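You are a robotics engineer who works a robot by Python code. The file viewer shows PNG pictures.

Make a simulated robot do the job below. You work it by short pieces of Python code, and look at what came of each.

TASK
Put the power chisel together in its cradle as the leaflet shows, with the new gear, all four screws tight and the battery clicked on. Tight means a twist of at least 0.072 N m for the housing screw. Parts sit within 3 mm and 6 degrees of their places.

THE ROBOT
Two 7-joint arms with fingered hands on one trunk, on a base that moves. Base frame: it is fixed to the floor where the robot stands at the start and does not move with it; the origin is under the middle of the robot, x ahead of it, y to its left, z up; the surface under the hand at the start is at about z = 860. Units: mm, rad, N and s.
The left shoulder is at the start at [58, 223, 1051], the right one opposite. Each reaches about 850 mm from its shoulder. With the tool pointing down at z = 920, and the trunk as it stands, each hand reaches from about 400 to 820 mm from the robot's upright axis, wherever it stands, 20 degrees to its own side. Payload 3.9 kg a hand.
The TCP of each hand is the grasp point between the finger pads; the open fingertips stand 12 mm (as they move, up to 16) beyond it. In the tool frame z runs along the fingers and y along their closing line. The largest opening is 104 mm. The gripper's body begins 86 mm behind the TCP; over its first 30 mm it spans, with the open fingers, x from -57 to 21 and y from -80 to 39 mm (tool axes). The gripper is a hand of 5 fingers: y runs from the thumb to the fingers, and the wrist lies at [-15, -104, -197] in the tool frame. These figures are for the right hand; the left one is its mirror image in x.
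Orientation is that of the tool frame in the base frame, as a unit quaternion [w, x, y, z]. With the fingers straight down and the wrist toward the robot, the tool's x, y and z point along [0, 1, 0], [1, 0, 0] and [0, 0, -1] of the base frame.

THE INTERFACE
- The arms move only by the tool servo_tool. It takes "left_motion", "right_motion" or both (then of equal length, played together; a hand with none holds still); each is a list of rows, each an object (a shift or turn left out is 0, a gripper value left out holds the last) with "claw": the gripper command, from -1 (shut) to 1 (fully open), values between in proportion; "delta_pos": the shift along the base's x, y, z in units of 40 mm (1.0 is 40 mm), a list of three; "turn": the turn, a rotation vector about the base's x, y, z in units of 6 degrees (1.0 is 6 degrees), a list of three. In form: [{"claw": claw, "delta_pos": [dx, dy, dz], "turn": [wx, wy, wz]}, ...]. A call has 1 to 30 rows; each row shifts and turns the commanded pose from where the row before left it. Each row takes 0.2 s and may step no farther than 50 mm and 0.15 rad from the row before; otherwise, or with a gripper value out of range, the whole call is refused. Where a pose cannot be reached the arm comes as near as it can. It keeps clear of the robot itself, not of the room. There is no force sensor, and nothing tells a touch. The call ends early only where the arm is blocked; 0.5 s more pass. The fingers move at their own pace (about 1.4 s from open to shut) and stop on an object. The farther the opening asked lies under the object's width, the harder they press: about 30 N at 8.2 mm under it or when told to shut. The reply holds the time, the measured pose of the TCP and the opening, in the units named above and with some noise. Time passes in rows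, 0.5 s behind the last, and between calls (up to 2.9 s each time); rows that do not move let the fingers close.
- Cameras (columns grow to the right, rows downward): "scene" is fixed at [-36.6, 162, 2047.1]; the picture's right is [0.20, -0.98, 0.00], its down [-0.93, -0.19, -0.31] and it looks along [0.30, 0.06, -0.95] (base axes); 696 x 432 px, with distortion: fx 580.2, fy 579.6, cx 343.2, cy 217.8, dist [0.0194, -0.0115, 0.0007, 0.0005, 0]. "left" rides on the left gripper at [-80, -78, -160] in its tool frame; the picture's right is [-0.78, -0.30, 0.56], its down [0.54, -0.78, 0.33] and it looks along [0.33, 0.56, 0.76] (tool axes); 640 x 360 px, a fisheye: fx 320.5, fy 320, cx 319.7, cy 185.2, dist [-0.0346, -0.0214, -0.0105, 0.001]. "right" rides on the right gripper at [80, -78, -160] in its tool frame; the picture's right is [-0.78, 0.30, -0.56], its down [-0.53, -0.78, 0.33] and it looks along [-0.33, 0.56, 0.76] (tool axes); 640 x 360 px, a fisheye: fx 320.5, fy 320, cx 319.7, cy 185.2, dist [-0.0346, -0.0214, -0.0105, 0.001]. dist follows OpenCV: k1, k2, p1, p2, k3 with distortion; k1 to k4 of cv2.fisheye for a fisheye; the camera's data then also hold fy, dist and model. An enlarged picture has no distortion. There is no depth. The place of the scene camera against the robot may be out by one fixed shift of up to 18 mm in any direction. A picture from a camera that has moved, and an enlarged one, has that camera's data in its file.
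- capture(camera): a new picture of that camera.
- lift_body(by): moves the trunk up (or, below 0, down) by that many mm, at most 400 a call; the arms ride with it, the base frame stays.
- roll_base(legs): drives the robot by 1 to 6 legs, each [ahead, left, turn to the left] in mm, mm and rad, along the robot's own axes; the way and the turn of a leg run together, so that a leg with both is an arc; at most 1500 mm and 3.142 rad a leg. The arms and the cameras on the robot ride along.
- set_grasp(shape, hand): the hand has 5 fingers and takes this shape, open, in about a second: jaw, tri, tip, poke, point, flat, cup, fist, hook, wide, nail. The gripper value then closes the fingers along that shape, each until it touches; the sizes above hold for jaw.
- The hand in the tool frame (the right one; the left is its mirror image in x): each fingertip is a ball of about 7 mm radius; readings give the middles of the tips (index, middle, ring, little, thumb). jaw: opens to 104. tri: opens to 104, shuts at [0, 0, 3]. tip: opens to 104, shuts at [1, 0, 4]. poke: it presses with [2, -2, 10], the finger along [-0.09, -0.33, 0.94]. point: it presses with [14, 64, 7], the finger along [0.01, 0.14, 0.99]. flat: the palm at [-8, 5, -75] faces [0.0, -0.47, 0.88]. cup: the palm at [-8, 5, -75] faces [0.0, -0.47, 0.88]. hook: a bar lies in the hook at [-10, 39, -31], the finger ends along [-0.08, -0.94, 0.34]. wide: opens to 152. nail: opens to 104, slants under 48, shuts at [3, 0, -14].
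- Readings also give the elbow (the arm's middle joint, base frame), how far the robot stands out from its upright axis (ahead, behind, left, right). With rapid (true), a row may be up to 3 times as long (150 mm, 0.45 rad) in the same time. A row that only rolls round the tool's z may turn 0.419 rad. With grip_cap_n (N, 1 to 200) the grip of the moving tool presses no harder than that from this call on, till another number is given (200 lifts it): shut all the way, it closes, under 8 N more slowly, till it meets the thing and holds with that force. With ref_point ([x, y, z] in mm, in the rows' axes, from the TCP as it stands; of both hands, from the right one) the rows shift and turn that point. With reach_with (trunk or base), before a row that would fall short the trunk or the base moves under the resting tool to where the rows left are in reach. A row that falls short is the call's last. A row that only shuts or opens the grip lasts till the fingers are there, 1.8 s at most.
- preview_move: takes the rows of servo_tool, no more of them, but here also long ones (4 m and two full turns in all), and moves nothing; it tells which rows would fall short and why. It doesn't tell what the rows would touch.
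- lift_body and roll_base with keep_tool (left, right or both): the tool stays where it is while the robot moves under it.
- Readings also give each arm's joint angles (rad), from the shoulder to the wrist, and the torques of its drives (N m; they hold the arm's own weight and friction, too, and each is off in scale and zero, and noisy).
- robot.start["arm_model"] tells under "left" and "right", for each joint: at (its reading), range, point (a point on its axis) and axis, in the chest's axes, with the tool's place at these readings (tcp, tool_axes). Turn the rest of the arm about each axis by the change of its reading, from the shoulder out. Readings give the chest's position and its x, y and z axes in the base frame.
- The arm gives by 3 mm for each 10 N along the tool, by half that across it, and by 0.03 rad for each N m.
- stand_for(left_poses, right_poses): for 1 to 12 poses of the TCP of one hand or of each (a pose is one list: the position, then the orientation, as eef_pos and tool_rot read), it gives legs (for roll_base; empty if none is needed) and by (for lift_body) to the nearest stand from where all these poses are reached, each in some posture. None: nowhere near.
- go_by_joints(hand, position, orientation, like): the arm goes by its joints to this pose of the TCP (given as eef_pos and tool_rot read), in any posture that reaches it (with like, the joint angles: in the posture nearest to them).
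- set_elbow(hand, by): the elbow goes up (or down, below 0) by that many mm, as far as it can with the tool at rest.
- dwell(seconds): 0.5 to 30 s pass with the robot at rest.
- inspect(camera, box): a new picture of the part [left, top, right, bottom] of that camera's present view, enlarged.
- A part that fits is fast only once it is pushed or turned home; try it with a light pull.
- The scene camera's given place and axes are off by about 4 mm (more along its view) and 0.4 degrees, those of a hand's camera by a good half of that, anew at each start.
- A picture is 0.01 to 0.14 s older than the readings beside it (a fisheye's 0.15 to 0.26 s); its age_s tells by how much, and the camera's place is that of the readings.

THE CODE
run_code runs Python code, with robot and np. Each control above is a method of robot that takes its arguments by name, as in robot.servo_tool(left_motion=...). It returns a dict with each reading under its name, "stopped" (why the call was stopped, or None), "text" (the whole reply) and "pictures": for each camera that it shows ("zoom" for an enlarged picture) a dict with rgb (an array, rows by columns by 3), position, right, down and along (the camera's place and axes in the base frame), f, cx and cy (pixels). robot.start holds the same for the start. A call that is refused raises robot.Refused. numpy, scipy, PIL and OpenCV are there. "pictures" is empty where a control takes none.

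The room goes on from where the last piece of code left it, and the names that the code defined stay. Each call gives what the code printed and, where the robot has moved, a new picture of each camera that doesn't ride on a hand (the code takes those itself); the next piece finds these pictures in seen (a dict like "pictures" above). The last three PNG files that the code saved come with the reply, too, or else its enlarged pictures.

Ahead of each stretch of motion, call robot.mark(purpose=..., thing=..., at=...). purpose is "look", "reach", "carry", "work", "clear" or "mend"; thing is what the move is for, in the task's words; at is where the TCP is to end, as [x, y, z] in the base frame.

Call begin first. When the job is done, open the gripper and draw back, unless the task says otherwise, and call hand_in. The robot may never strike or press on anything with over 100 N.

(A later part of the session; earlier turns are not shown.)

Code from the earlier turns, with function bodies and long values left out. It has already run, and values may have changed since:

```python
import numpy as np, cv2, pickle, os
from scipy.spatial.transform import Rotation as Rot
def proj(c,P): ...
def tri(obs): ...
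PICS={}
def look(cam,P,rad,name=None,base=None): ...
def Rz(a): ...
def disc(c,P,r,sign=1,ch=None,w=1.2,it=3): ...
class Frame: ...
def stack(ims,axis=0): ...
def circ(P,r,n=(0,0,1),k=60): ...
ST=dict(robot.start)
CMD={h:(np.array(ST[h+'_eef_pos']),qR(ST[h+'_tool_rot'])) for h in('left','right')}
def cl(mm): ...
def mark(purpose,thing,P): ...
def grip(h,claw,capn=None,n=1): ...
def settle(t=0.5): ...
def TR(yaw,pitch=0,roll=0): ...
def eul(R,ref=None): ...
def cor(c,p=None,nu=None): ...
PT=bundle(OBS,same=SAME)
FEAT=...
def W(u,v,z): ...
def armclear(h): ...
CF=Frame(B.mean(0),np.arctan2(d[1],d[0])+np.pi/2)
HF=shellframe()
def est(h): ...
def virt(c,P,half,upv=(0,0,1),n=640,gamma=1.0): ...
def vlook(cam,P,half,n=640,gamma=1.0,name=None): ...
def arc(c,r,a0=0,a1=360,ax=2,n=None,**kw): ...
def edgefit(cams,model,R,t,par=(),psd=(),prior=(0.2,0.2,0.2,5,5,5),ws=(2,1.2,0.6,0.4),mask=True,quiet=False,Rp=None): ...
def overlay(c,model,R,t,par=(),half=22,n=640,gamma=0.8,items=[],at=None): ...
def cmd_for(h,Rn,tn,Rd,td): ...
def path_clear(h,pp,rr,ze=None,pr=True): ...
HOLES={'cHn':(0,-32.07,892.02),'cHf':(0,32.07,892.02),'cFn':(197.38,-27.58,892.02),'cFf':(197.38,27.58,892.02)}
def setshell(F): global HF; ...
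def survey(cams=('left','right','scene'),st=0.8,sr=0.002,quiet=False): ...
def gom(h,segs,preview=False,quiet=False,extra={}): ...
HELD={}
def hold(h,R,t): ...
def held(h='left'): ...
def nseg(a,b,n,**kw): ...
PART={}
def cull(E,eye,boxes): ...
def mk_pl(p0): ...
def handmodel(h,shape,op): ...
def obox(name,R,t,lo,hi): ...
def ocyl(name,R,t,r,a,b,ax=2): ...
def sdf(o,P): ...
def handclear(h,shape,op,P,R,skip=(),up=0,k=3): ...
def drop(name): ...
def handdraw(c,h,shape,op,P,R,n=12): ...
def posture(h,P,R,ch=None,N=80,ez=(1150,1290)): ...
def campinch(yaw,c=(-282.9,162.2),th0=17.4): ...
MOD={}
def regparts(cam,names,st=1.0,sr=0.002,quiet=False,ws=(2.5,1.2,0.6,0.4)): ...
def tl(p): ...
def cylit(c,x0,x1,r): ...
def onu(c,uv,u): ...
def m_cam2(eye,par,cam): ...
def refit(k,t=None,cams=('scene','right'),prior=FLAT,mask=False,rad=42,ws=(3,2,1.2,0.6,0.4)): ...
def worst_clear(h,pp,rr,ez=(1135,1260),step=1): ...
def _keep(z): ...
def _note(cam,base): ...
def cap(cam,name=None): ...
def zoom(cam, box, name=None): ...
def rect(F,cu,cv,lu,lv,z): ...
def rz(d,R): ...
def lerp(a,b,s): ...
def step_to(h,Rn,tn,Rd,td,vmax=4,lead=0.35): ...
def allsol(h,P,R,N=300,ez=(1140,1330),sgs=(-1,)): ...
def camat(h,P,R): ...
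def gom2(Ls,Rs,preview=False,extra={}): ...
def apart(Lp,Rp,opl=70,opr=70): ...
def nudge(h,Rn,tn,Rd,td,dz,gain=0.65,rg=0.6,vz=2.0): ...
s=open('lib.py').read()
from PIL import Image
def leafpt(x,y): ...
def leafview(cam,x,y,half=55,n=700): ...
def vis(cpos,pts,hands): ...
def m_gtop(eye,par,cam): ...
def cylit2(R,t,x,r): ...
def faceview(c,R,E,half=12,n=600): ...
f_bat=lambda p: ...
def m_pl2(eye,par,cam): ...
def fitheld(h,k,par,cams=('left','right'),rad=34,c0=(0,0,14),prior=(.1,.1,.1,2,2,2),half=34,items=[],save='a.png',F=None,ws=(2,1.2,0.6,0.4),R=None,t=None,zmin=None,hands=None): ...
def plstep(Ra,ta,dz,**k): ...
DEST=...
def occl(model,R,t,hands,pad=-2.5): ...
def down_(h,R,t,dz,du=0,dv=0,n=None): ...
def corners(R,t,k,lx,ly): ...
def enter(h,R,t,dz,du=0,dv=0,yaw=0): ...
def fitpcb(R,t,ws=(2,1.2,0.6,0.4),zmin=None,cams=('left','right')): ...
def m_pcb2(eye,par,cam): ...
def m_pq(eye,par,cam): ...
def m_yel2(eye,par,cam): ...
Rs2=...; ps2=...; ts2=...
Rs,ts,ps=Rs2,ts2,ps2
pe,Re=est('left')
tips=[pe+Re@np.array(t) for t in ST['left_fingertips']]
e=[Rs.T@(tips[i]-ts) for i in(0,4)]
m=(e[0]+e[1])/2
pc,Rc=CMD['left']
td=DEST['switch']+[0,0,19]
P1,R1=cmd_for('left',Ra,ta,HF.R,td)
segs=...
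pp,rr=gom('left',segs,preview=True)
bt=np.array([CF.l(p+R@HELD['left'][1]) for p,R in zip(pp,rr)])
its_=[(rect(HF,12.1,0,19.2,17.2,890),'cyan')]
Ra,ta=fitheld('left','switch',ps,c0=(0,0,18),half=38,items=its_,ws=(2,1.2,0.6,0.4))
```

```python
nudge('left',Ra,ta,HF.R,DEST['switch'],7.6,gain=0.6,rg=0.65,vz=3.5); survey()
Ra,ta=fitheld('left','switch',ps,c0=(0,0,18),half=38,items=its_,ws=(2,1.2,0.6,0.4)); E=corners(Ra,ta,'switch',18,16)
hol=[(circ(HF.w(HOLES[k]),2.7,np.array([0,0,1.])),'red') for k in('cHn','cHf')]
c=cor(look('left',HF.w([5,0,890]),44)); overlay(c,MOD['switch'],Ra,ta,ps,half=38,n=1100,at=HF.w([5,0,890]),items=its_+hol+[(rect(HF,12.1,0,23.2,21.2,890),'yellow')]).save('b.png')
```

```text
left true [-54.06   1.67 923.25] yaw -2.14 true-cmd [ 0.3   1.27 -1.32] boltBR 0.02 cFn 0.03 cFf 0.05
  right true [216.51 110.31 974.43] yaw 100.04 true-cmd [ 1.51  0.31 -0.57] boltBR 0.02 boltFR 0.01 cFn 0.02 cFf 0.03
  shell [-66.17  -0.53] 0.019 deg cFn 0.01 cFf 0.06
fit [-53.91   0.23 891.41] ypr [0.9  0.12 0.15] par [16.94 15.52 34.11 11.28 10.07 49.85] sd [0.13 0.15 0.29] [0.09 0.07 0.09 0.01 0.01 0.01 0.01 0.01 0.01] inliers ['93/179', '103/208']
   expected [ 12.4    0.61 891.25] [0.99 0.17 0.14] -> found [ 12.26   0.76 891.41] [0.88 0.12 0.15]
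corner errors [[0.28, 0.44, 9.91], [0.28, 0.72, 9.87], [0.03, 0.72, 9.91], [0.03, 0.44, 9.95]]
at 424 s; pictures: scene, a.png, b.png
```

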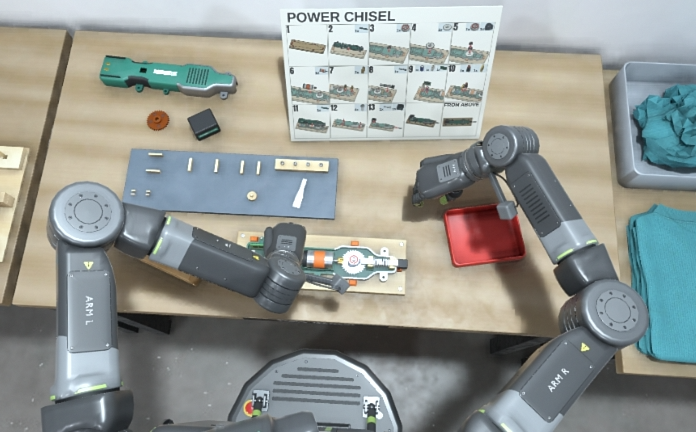

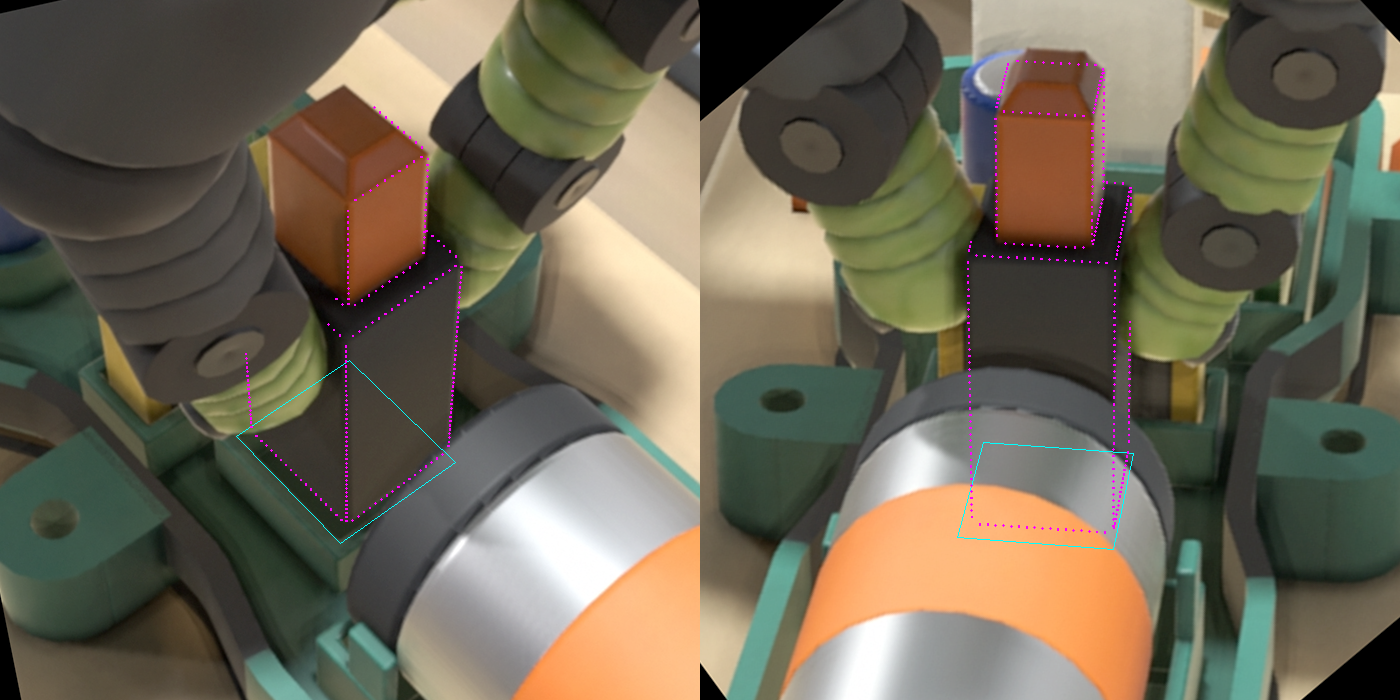

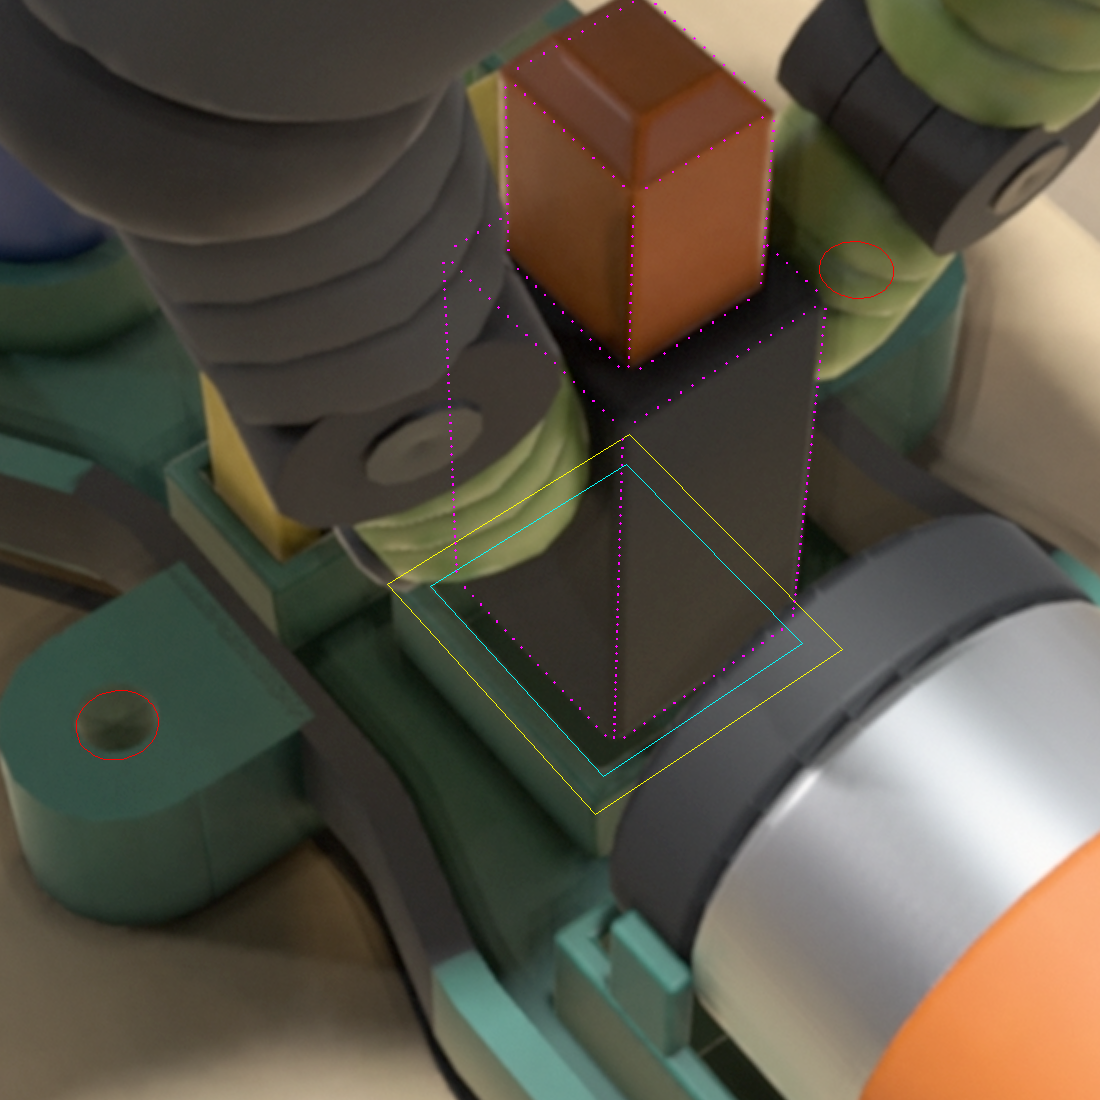

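```python
HF0=Frame(CF.w([-66.15,-0.35,0]),CF.ang+np.radians(-0.038)); setshell(HF0); print(CF.l(HF.o),np.degrees(HF.ang-CF.ang))
for cam in('left','right'):
    for k in('cHn','cHf'):
        r,s_,ch=FEAT[k]; c=cor(look(cam,PT[k],16))
        try: Q,r2,res=disc(c,PT[k],r,s_,ch,1.0,it=4); print(cam,k,FEAT[k],HF.R.T@(Q-PT[k]),r2,res)
        except Exception as ex: print(cam,k,ex)
i=s.find('def disc(') if isinstance(s,str) else -1; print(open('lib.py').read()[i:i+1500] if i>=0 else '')
```

```text
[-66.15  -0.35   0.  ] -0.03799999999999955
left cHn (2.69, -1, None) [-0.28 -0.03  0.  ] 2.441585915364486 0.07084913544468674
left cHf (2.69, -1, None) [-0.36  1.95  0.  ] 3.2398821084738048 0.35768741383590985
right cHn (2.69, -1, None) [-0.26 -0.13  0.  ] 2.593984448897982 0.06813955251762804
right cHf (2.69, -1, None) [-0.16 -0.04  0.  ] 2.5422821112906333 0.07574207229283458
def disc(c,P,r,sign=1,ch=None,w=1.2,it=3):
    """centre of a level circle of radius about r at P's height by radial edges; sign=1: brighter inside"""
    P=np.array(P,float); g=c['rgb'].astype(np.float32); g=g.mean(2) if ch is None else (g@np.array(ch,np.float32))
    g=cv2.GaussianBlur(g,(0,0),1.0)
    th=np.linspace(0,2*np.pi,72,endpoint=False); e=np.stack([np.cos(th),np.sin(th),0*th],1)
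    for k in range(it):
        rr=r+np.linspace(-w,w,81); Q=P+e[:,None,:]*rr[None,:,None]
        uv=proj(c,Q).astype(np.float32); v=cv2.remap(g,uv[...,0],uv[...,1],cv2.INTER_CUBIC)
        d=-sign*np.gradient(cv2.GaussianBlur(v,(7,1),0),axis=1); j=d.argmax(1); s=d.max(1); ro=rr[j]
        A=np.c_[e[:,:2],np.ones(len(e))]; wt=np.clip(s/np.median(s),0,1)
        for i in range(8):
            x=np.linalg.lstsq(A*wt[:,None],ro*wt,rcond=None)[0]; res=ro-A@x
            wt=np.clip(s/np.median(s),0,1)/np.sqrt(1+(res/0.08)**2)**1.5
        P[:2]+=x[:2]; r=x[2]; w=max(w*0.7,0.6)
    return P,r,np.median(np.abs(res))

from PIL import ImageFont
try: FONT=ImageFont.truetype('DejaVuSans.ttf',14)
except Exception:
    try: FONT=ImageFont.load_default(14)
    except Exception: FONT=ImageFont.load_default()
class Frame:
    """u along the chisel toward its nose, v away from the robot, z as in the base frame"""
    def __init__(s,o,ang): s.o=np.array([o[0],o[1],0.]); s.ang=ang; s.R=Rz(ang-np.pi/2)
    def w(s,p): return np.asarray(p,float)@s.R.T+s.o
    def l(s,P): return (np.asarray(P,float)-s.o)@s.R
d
at 424 s; pictures: 3554_zoom.png, 3556_zoom.png, 3558_zoom.png
```

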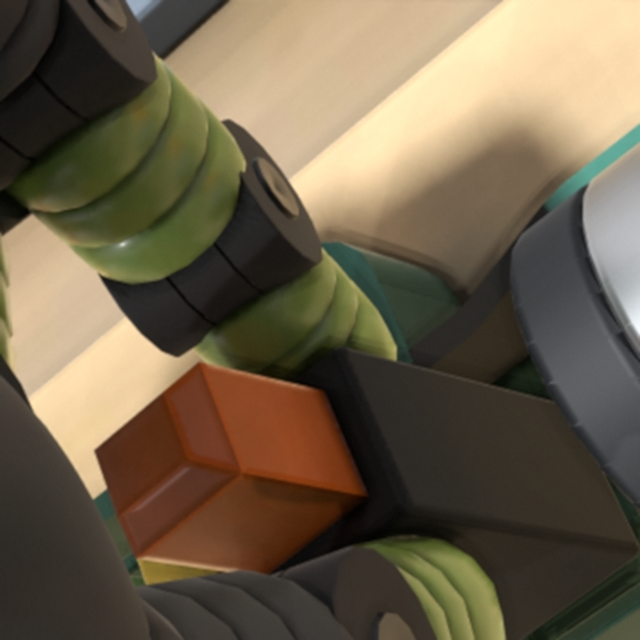

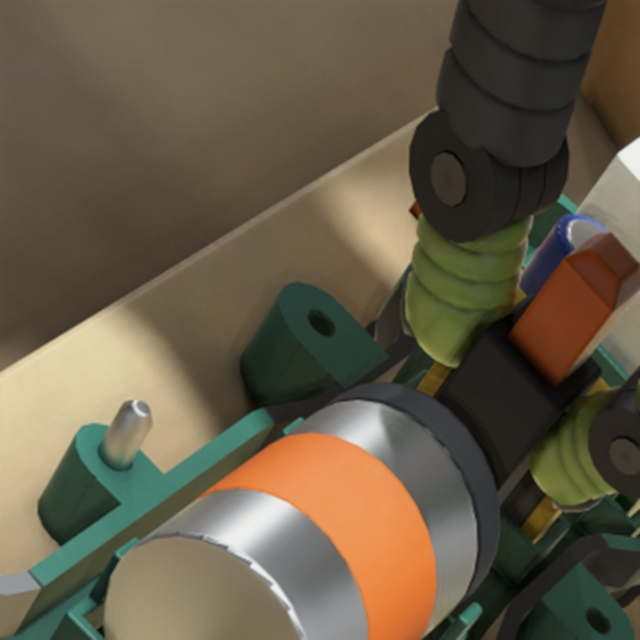

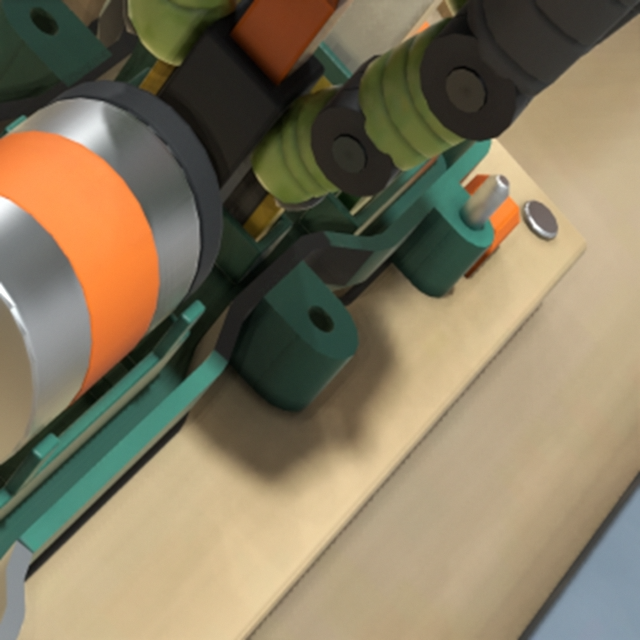

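```python
src=open('lib.py').read(); i=src.rfind('def survey('); j=src.find('\ndef ',i+10)
SHP=np.array([0.02,0.02,0.0001]); exec(src[i:j].replace('x[:3]/[0.3,0.3,0.002]','x[:3]/SHP'))
enter('left',Ra,ta,4.3,du=-0.28,dv=-0.45,yaw=-0.4)
Ra,ta=fitheld('left','switch',ps,c0=(0,0,22),half=38,items=its_,zmin=891,ws=(2.5,1.2,0.6,0.4)); E=corners(Ra,ta,'switch',18,16)
```

```text
fit [-55.75  -0.67 889.45] ypr [-0.67  5.86  0.03] par [16.94 15.53 34.11 11.28 10.07 49.85] sd [0.16 0.19 0.32] [0.13 0.11 0.09 0.01 0.01 0.01 0.01 0.01 0.01] inliers ['76/153', '113/190']
   expected [ 13.06  -0.18 888.61] [ 0.37 -0.21  0.3 ] -> found [ 10.4   -0.31 889.45] [-0.63  5.86  0.03]
corner errors [[-1.73, -0.22, 8.86], [-1.82, -0.42, 7.03], [-1.65, -0.42, 7.03], [-1.55, -0.22, 8.87]]
at 425 s; pictures: scene, a.png
```

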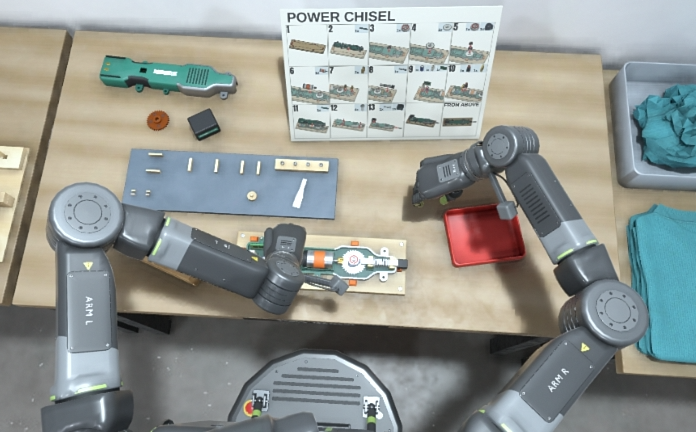

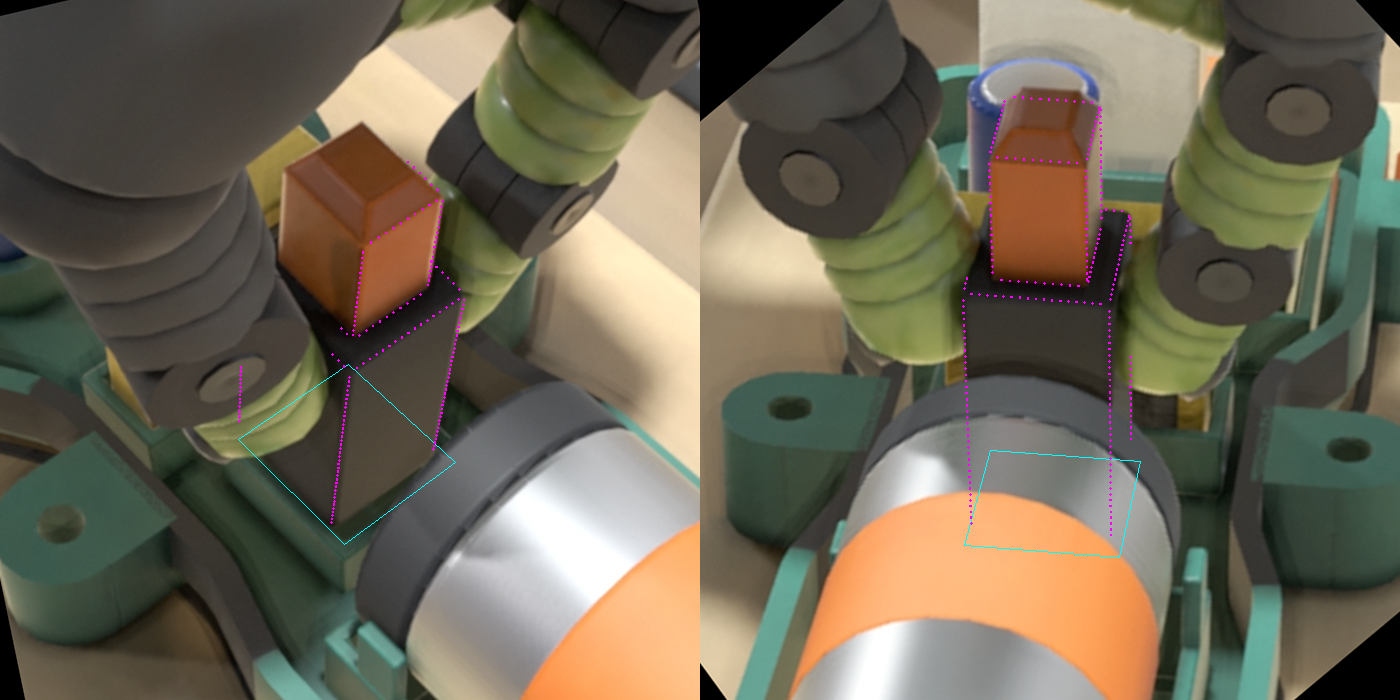

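```python
mark('mend','switch',CMD['left'][0]-[0,0,6])
pc,Rc=CMD['left']; gom('left',[([(pc+CF.R@[-0.1,0.1,3.8],Rc)],dict(n=2,ease=False))]); settle(); survey()
Rh,th=held('left')
Ra,ta=fitheld('left','switch',ps,c0=(0,0,18),half=38,items=its_,ws=(2.5,1.2,0.6,0.4),R=Rh@Rot.from_euler('y',2,degrees=True).as_matrix(),t=th+HF.R@[-1,0,0]); E=corners(Ra,ta,'switch',18,16)
```

```text
left t 426.1 uvz [-55.46   0.47 922.6 ] yaw -2.63 err [-0.71  0.41 -1.47] [ 0.   -0.12 -0.23] open 5.8 tip stopped None
   q [ 1.64  0.29 -2.08  2.08  0.77 -1.4   1.93] tau [14.44  0.59  4.7   0.53 -0.59 -0.62 -0.04] elbow [-321.  -55. 1260.]
   tips [[-1.1, 10.8, 4.4], [7.7, -1.7, -57.9], [25.8, -4.3, -66.3], [36.3, -5.9, -71.0], [-1.3, -14.4, 3.8]]
  left true [-55.11   0.54 923.25] yaw -2.67 true-cmd [-0.37  0.49 -0.82] boltBR 0.01 cFn 0.01 cFf 0.02
  right true [216.52 110.2  974.44] yaw 100.03 true-cmd [ 1.52  0.2  -0.56] boltBR 0.02 boltFR 0.02 cFn 0.01 cFf 0.02
  shell [-66.15  -0.35] -0.038 deg cFn 0.01 cFf 0.02
fit [-55.04  -1.15 891.25] ypr [-0.15  0.4  -0.33] par [16.93 15.53 34.11 11.28 10.07 49.86] sd [0.1  0.2  0.28] [0.12 0.06 0.07 0.01 0.01 0.01 0.01 0.01 0.01] inliers ['105/180', '109/209']
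   expected [ 10.31  -0.5  891.41] [0.43 1.87 0.22] -> found [ 11.11  -0.79 891.25] [-0.11  0.4  -0.33]
corner errors [[-0.99, -0.78, 9.86], [-0.99, -0.82, 9.73], [-0.96, -0.82, 9.64], [-0.95, -0.78, 9.77]]
at 427 s; pictures: scene, a.png
```

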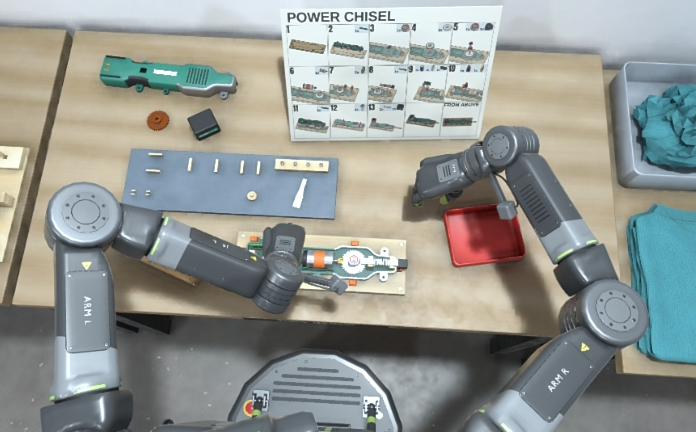

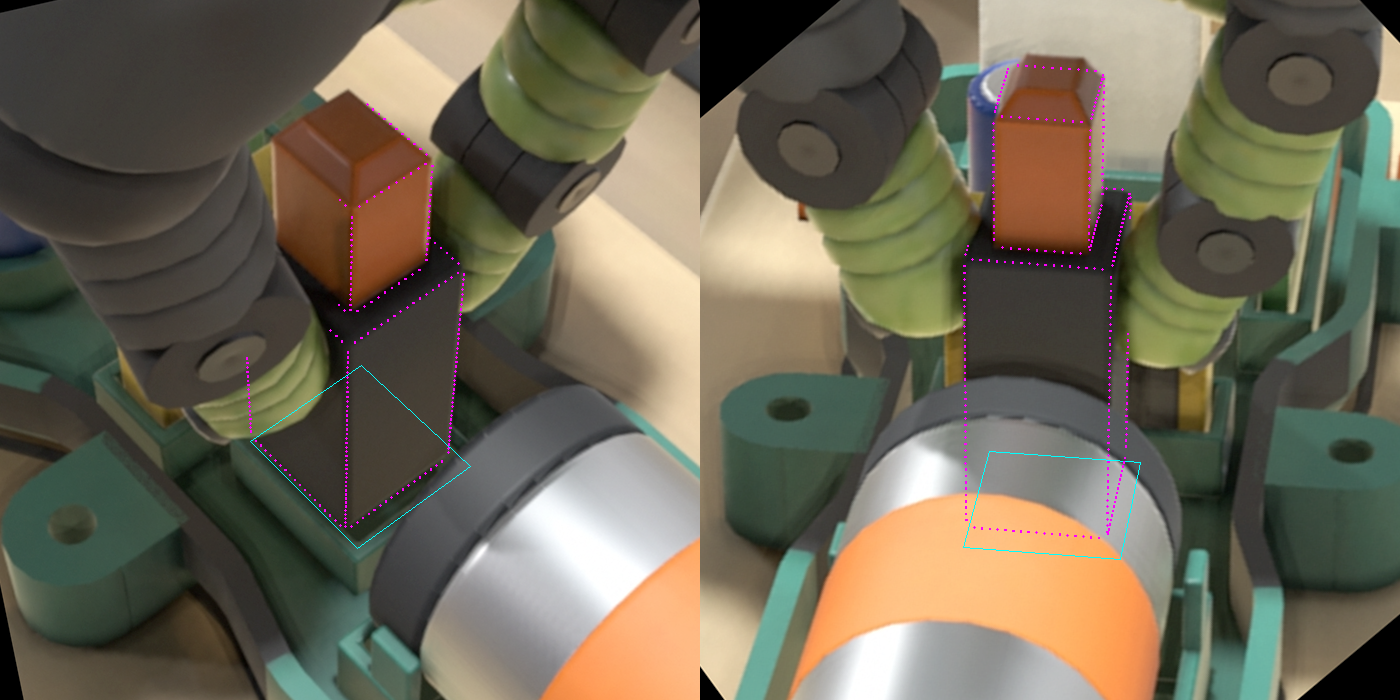

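```python
hold('left',Ra,ta); pc,Rc=CMD['left']; gom('left',[([(pc+CF.R@[0.55,0.42,-0.3],Rc)],dict(n=1))],quiet=True); settle(); survey(quiet=True)
Ra,ta=fitheld('left','switch',ps,c0=(0,0,18),half=38,items=its_,ws=(1.5,0.8,0.6,0.4)); E=corners(Ra,ta,'switch',18,16)
if np.abs(E[:,:2]+[0.15,0]).max()<0.42:
    mark('carry','switch',CMD['left'][0]-[0,0,9]); down_('left',Ra,ta,3.6); Ra,ta=fitheld('left','switch',ps,c0=(0,0,22),half=38,items=its_,zmin=891,ws=(2.5,1.2,0.6,0.4)); E=corners(Ra,ta,'switch',18,16)
```

```text
fit [-53.77  -1.17 890.82] ypr [-0.37  0.31 -0.46] par [16.94 15.53 34.11 11.28 10.07 49.85] sd [0.1  0.19 0.28] [0.12 0.07 0.09 0.01 0.01 0.01 0.01 0.01 0.01] inliers ['103/186', '112/205']
   expected [ 12.35  -0.72 890.86] [-0.1   0.3  -0.33] -> found [ 12.38  -0.81 890.82] [-0.33  0.31 -0.46]
corner errors [[0.25, -0.77, 9.43], [0.25, -0.87, 9.33], [0.34, -0.87, 9.2], [0.34, -0.77, 9.3]]
at 428 s; pictures: scene, a.png
```

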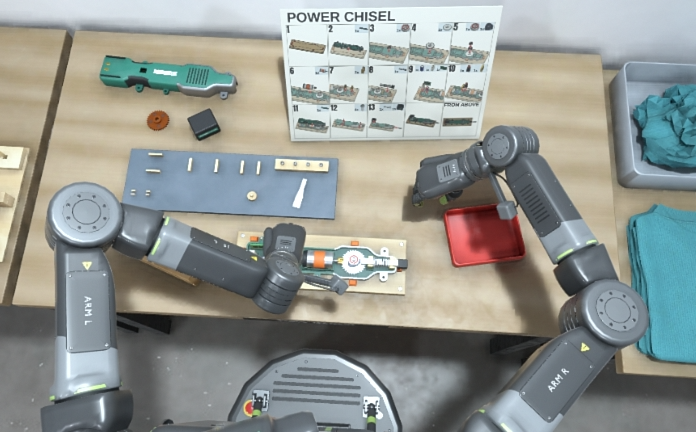

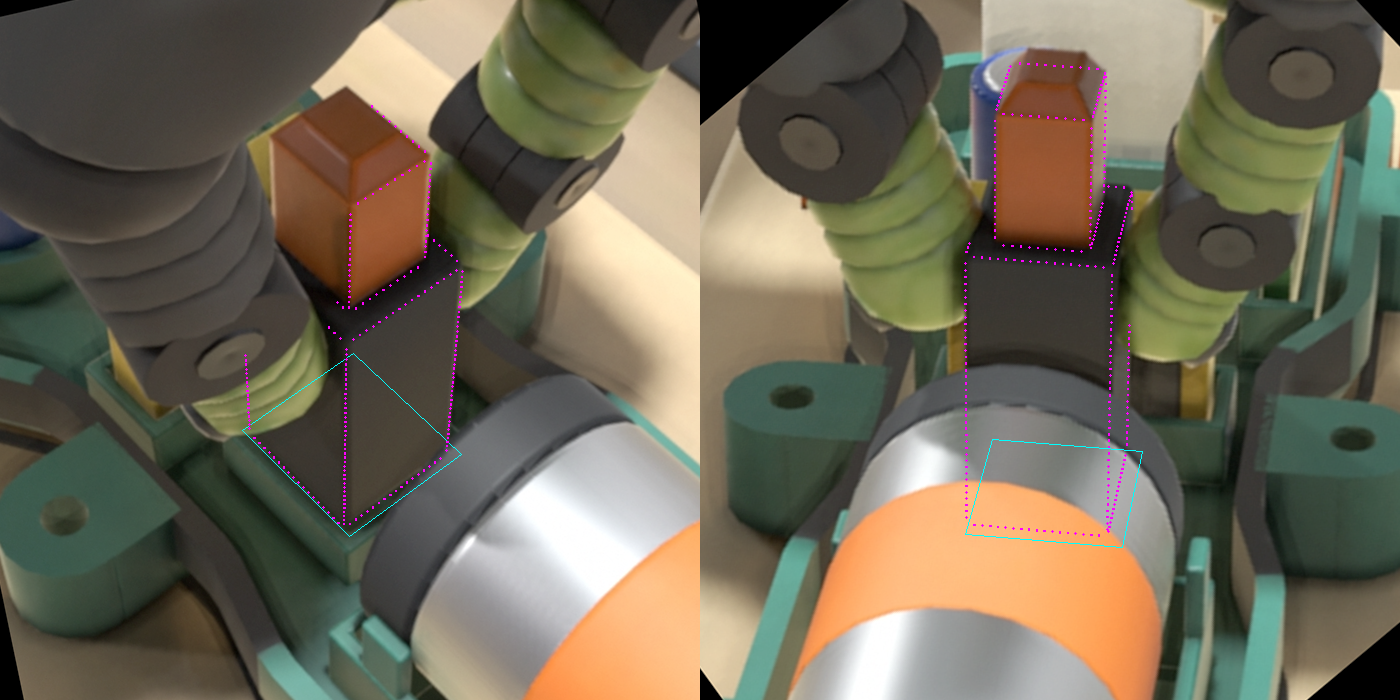

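```python
mark('carry','switch',CMD['left'][0]-[0,0,9]); enter('left',Ra,ta,3.0,du=-0.1,dv=0.55)
Ra,ta=fitheld('left','switch',ps,c0=(0,0,22),half=38,items=its_,zmin=891,ws=(2.5,1.2,0.6,0.4)); E=corners(Ra,ta,'switch',18,16)
```

```text
fit [-54.58  -0.36 887.64] ypr [0.2  0.42 0.19] par [16.94 15.53 34.11 11.28 10.07 49.86] sd [0.14 0.24 0.31] [0.15 0.1  0.09 0.01 0.01 0.01 0.01 0.01 0.01] inliers ['82/158', '118/187']
   expected [ 12.31  -0.16 887.6 ] [-0.32  0.33 -0.42] -> found [ 11.57  -0.   887.64] [0.23 0.42 0.19]
corner errors [[-0.48, -0.05, 6.18], [-0.48, 0.02, 6.05], [-0.55, 0.02, 6.1], [-0.55, -0.05, 6.23]]
at 429 s; pictures: scene, a.png
```

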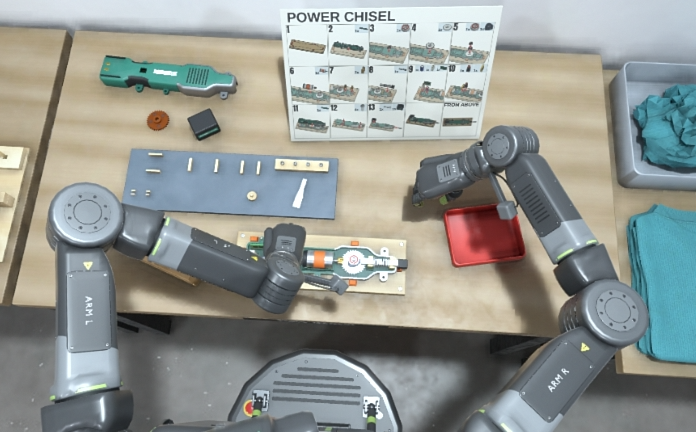

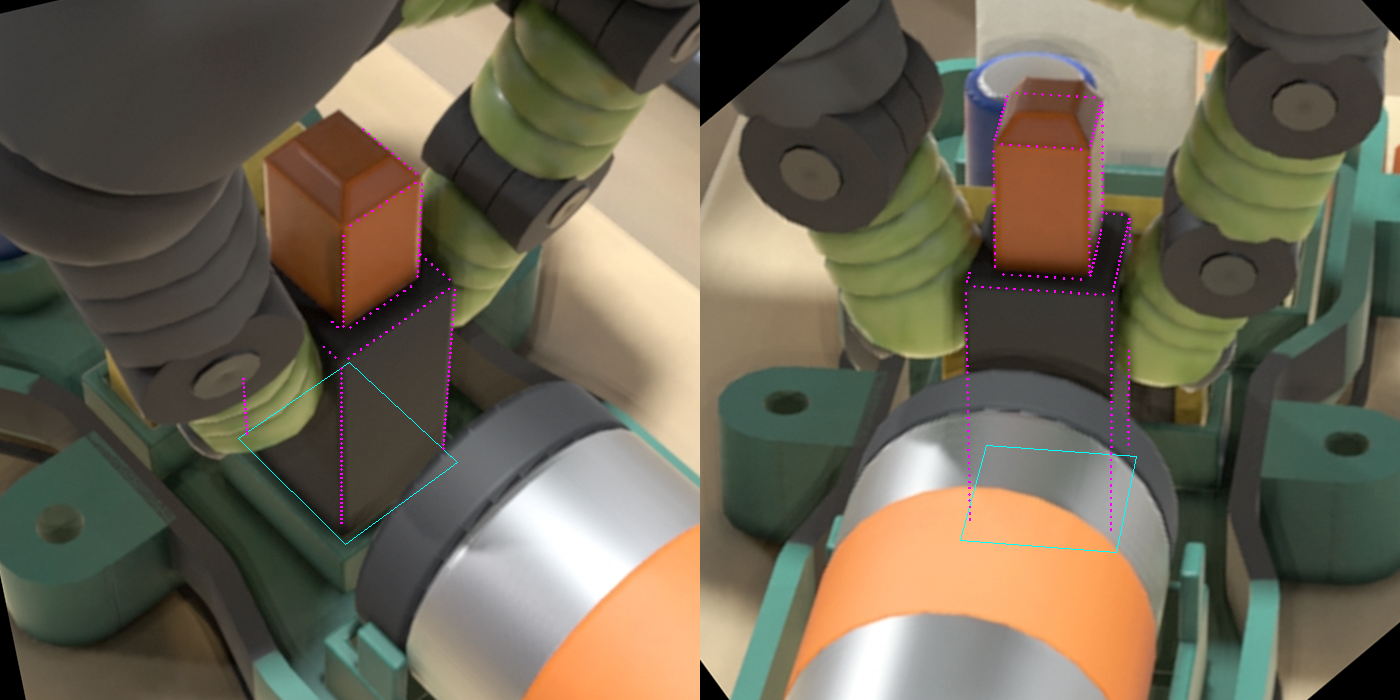

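```python
hold('left',Ra,ta); pc,Rc=CMD['left']; gom('left',[([(pc+CF.R@[0.25,0,-5.2],Rc)],dict(n=3,ease=False))],quiet=True); settle(); survey(quiet=True)
PART['switch']=(HF.R.copy(),DEST['switch'].copy(),ps); obox('switch.b',HF.R,DEST['switch'],[-9.3,-8.3,0],[9.3,8.3,34.3]); obox('switch.k',HF.R,DEST['switch'],[-6,-5.3,34],[6,5.3,52.5])
ims=[]
for i,u in enumerate((-480,-375,-270)):
    z=look('scene',W(u,418,880),66,'S60us%d'%i); ims.append(Image.fromarray(virt(cor(z),W(u,418,880),60,n=660,upv=CF.R[:,1],gamma=0.8)['rgb']))
stack(ims,1).save('a.png')
look('right',W(-375,415,880),110,'R60us')
stack([Image.fromarray(virt(cor(PICS['R60us']),W(-375,415,880),105,n=900,gamma=0.8)['rgb'])],1).save('b.png')
stack([Image.fromarray(virt(cor(PICS[n]),P,h_,n=660,gamma=0.8)['rgb']) for n,P,h_ in(('L20us1',W(-480,420,880),70),('L20us2',W(-280,410,880),70))],1).save('c.png')
```

```text
at 430 s; pictures: scene, a.png, b.png, c.png
```

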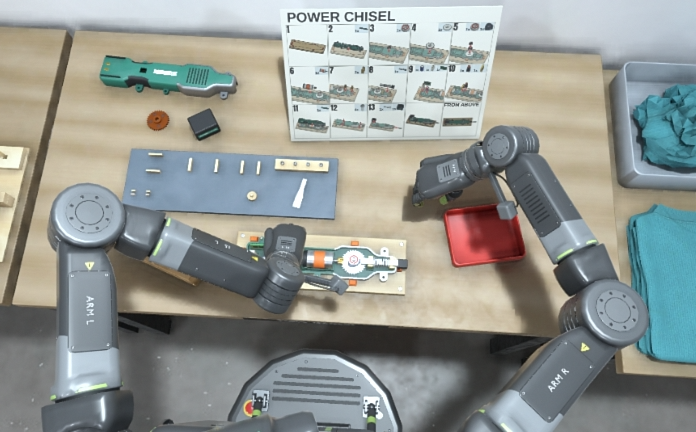

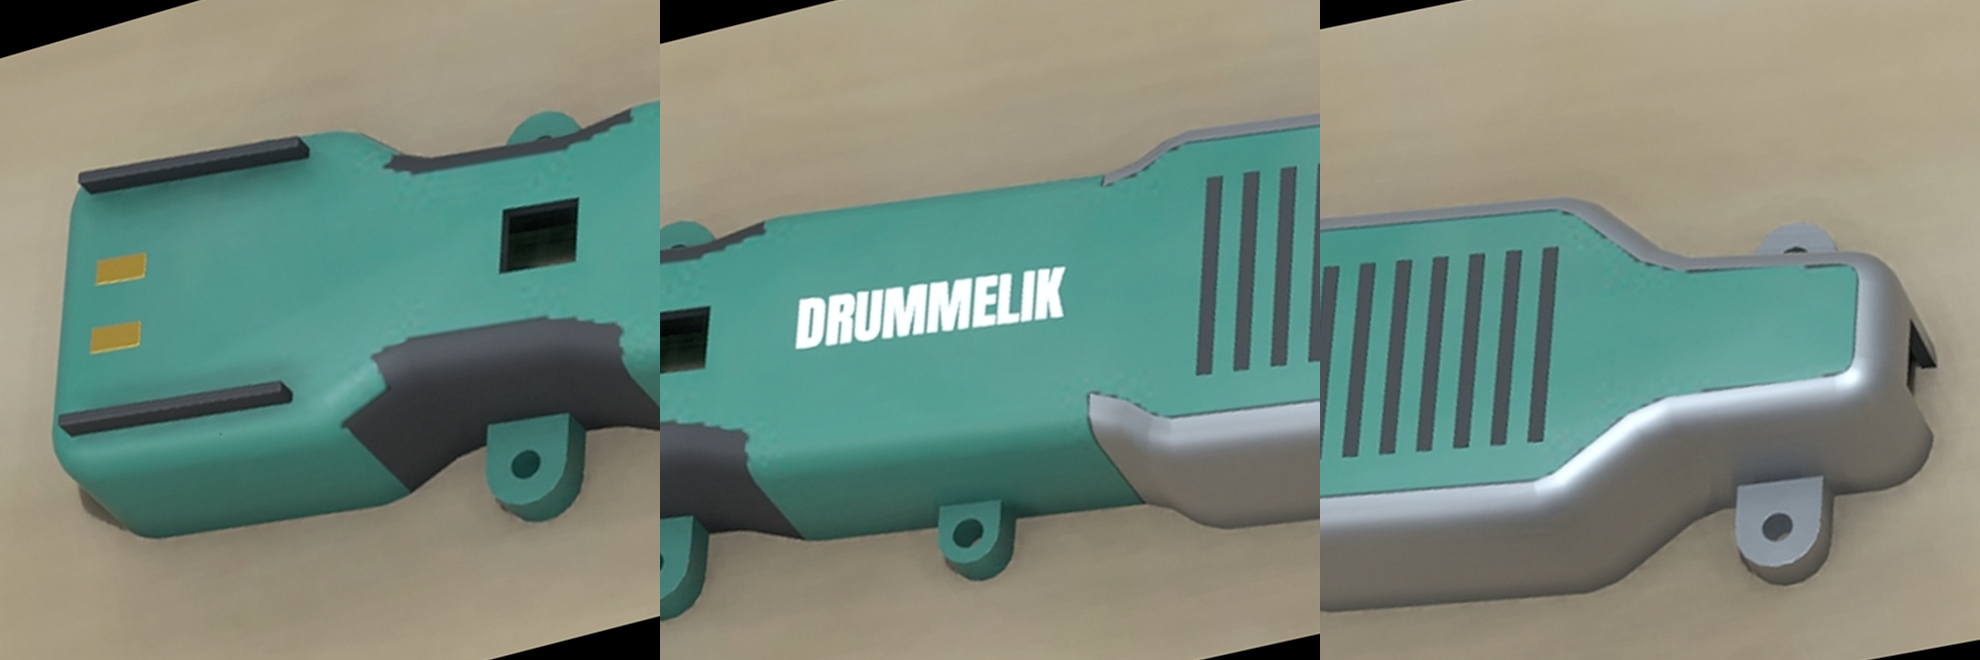

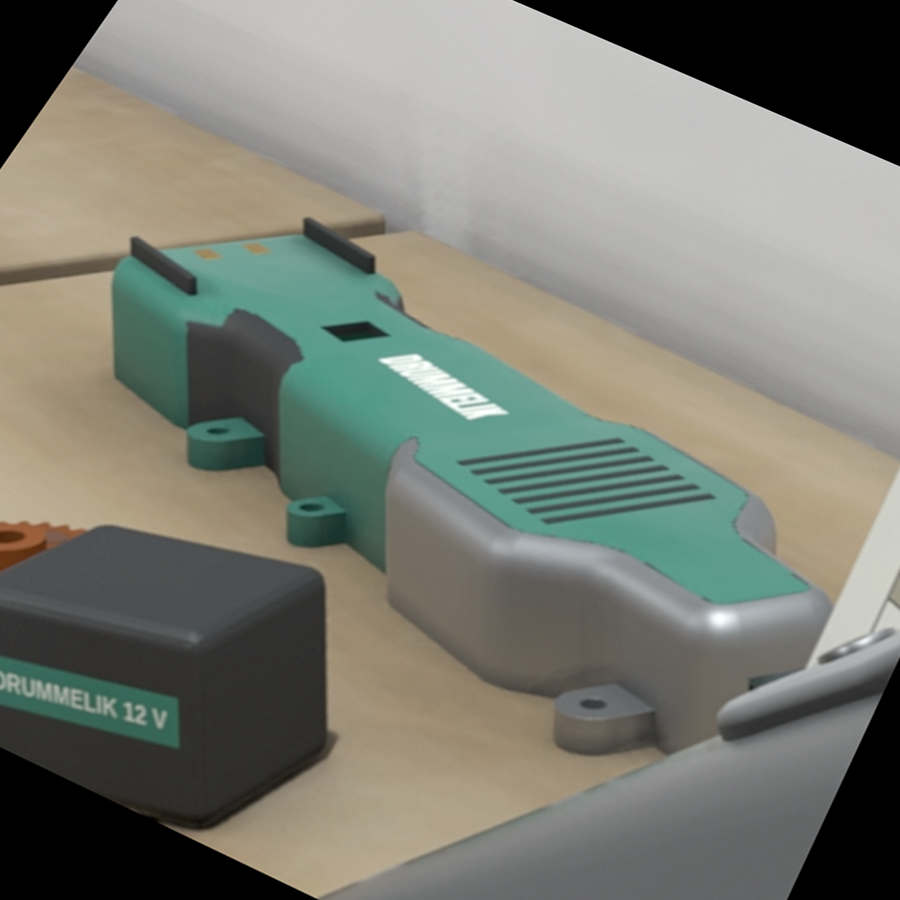

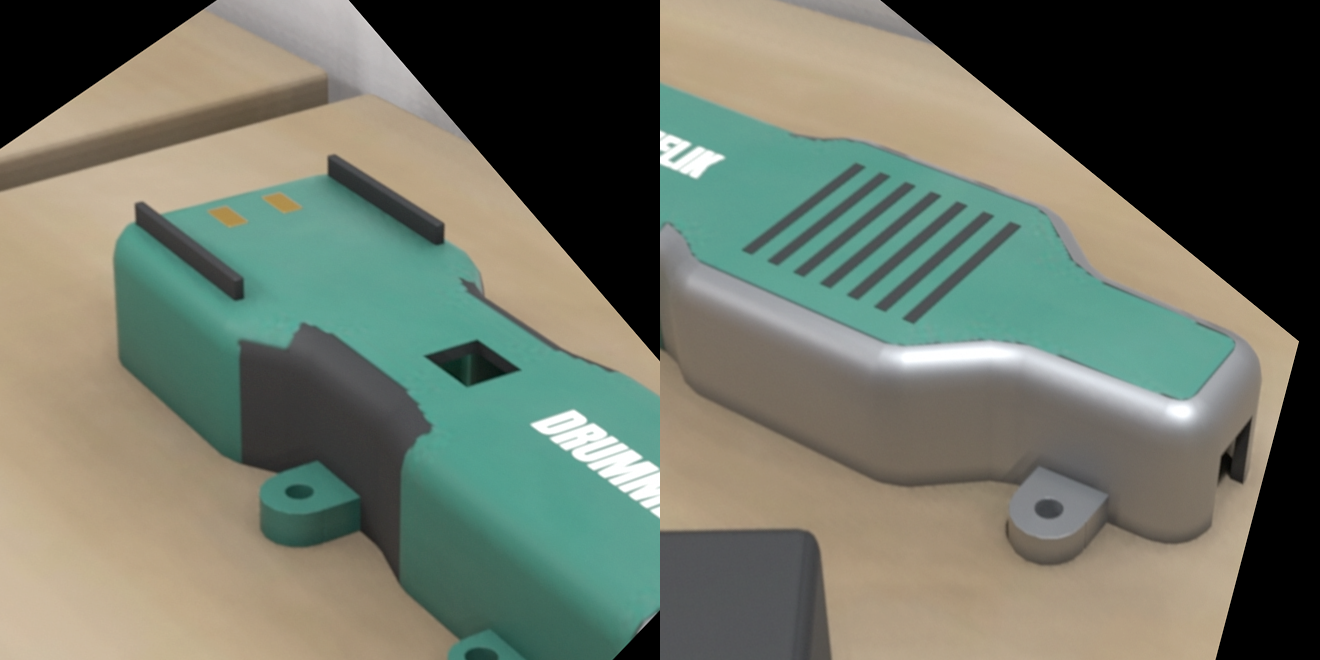

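```python
VS=[virt(cor(PICS['S60us%d'%i]),W(u,418,880),60,n=660,upv=CF.R[:,1]) for i,u in enumerate((-480,-375,-270))]
VR=virt(cor(PICS['R60us']),W(-375,415,880),105,n=900); V1=virt(cor(PICS['L20us1']),W(-480,420,880),70,n=660); V2=virt(cor(PICS['L20us2']),W(-280,410,880),70,n=660)
obs={'hHn':[(VS[0],(526,464)),(VR,(218,431)),(V1,(299,492))],'hFn':[(VS[2],(457,527)),(VR,(592,704)),(V2,(389,509))],'hD':[(VS[1],(308,534)),(VR,(311,507)),(V1,(481,655))],
'w1':[(VS[0],(503,210)),(V1,(476,340))],'w2':[(VS[0],(579,198)),(V1,(521,370))],'w3':[(VS[0],(576,262)),(V1,(468,387))],'w4':[(VS[0],(499,274)),(V1,(424,356))],
'v7n':[(VS[2],(215,442)),(VR,(545,521)),(V2,(249,321))],'v7f':[(VS[2],(231,248)),(VR,(712,496)),(V2,(355,225))],'v1n':[(VS[1],(544,375)),(VR,(460,463)),(V2,(88,251))],'v1f':[(VS[1],(555,178)),(VR,(621,440)),(V2,(199,165))],
'c1':[(VS[0],(116,337)),(VR,(208,255)),(V1,(227,217))],'c2':[(VS[0],(121,268)),(VR,(256,249)),(V1,(282,203))],'rnf':[(VS[0],(281,386)),(V1,(240,283))],'rnr':[(VS[0],(60,419)),(V1,(139,205))],'rff':[(VS[0],(298,141)),(V1,(441,226))],'rfr':[(VS[0],(80,177)),(V1,(331,157))]}
UP={}
for k,o in obs.items():
    r=tri([(c,np.array(uv,float)) for c,uv in o]); UP[k]=r[0]; print(k,CF.l(r[0]),r[1])
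d=UP['hFn']-UP['hHn']; a=np.arctan2(d[1],d[0])-np.arctan2(4.49,197.38); Ru=Rz(a); tu=UP['hHn']-Ru@[0,-32.07,0]; tu[2]=859.7
print(np.linalg.norm(d),CF.l(tu),eul(Ru))
for k in UP: print(k,Ru.T@(UP[k]-tu))
```

```text
hHn [-446.41  388.48  868.26] [0.18 0.22 0.24]
hFn [-249.49  379.96  868.28] [0.28 0.23 0.1 ]
hD [-383.54  383.22  868.55] [0.04 0.19 0.17]
w1 [-439.69  426.84  892.82] [0.08 0.08]
w2 [-424.71  425.7   893.1 ] [0.01 0.01]
w3 [-425.44  413.04  893.1 ] [0.15 0.15]
w4 [-440.58  414.29  892.71] [0.14 0.14]
v7n [-287.38  390.29  893.42] [0.09 0.11 0.14]
v7f [-284.85  429.88  893.29] [0.22 0.09 0.17]
v1n [-329.16  392.93  893.59] [0.13 0.03 0.15]
v1f [-326.77  432.47  893.47] [0.21 0.05 0.18]
c1 [-516.85  418.41  893.  ] [0.1  0.12 0.13]
c2 [-515.92  432.34  893.13] [0.2  0.32 0.26]
rnf [-481.96  399.    896.33] [0.05 0.05]
rnr [-526.11  401.73  896.83] [0.16 0.16]
rff [-478.24  448.13  897.24] [0.02 0.02]
rfr [-522.7   451.08  897.16] [0.11 0.11]
197.1068460271392 [-444.29  420.48  859.7 ] [-3.78  0.    0.  ]
hHn [  0.   -32.07   8.56]
hFn [197.06 -27.59   8.58]
hD [ 63.08 -33.18   8.85]
w1 [ 4.18  6.65 33.12]
w2 [19.2  6.5 33.4]
w3 [19.31 -6.18 33.4 ]
w4 [ 4.11 -5.94 33.01]
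v7n [158.57 -19.78  33.72]
v7f [158.47  19.89  33.59]
v1n [116.7  -19.9   33.89]
v1f [116.48  19.71  33.77]
c1 [-72.26  -6.86  33.3 ]
c2 [-72.25   7.11  33.43]
rnf [-36.16 -23.92  36.63]
rnr [-80.4  -24.11  37.13]
rff [-35.7   25.35  37.54]
rfr [-80.26  25.36  37.46]
at 430 s; pictures: none, as the robot has not moved
```

```python
def rectE(cx,cy,lx,ly,z,n=10,**kw):
    P=[np.array([cx+a*lx/2,cy+b*ly/2,z]) for a,b in((-1,-1),(1,-1),(1,1),(-1,1))]; out=[]
    for i in range(4):
        a,b=P[i],P[(i+1)%4]; d=(b-a)/np.linalg.norm(b-a); e=nseg(a+0.7*d,b-0.7*d,n if np.isscalar(n) else n[i%2],**kw); out.append(e)
    return out
UB=[([-87,-29,0],[-33,29,33]),([-33,-22,0],[30,22,33]),([30,-26,0],[100,26,33]),([100,-33,0],[165,33,33]),([165,-17,0],[223,17,33])]
def m_us(eye,par,cam):
    h,H,wx,wl,ww,v0,vp,vl,cx,rh=par; E=[]
    for (x,y) in((0,-32.07),(0,32.07),(197.38,-27.58),(197.38,27.58),(63.1,-33.2),(-57,38.05)):
        e=arc((x,y,h),rh,n=28,wt=1.5); E+=cull([e],eye,UB)
    E+=rectE(wx,0,wl,ww,H,14)
    for i in range(7): E+=rectE(v0+vp*i,0,3,vl,H+0.3,(3,12),w=1.3,wt=0.7)
    for y in(-7,7): E+=rectE(cx,y,9,6,H+0.2,(8,6))
    return E
pu=np.array([8.3,33.3,11.8,15,12.8,116.6,7,40,-72.2,2.7]); MOD['us']=m_us
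cs=[cor(PICS[n]) for n in('S60us0','S60us1','S60us2','R60us','L20us1','L20us2')]
Ru,tu,pu=edgefit(cs,m_us,Ru,tu,pu,psd=[.5,.5,.5,.5,.5,.5,.1,.5,.5,.2],prior=(.002,.002,.02,1,1,.15),ws=(1.2,0.8,0.5,0.4),mask=False); PART['us']=(Ru,tu,pu)
stack([overlay(cs[i],m_us,Ru,tu,pu,half=58,n=660,at=W(u,418,880)) for i,u in enumerate((-480,-375,-270))],1).save('a.png')
N=tu+Ru@[223.8,0,10]
def face(c,R,E,half=22,n=660,gamma=0.7):
    g=np.linspace(-half,half,n); G=E+g[None,:,None]*R[:,1]-g[:,None,None]*R[:,2]; uv=proj(c,G).astype(np.float32)
    return Image.fromarray(((cv2.remap(c['rgb'],uv[...,0],uv[...,1],cv2.INTER_CUBIC)/255.)**gamma*255).astype(np.uint8))
stack([face(cor(PICS[n]),Ru,N) for n in('L40us','L20us2','S60us2')],1).save('b.png')
```

```text
fit [-444.48  420.79  859.72] ypr [-3.82 -0.02 -0.01] par [  8.46  33.38  11.88  14.8   12.8  116.67   7.    40.12 -71.64   2.79] sd [0.06 0.02 0.02] [0.04 0.05 0.14 0.15 0.14 0.06 0.08 0.07 0.05 0.01 0.09 0.11 0.02] inliers ['121/168', '302/322', '224/238', '273/401', '118/168', '199/266']
at 430 s; pictures: a.png, b.png
```

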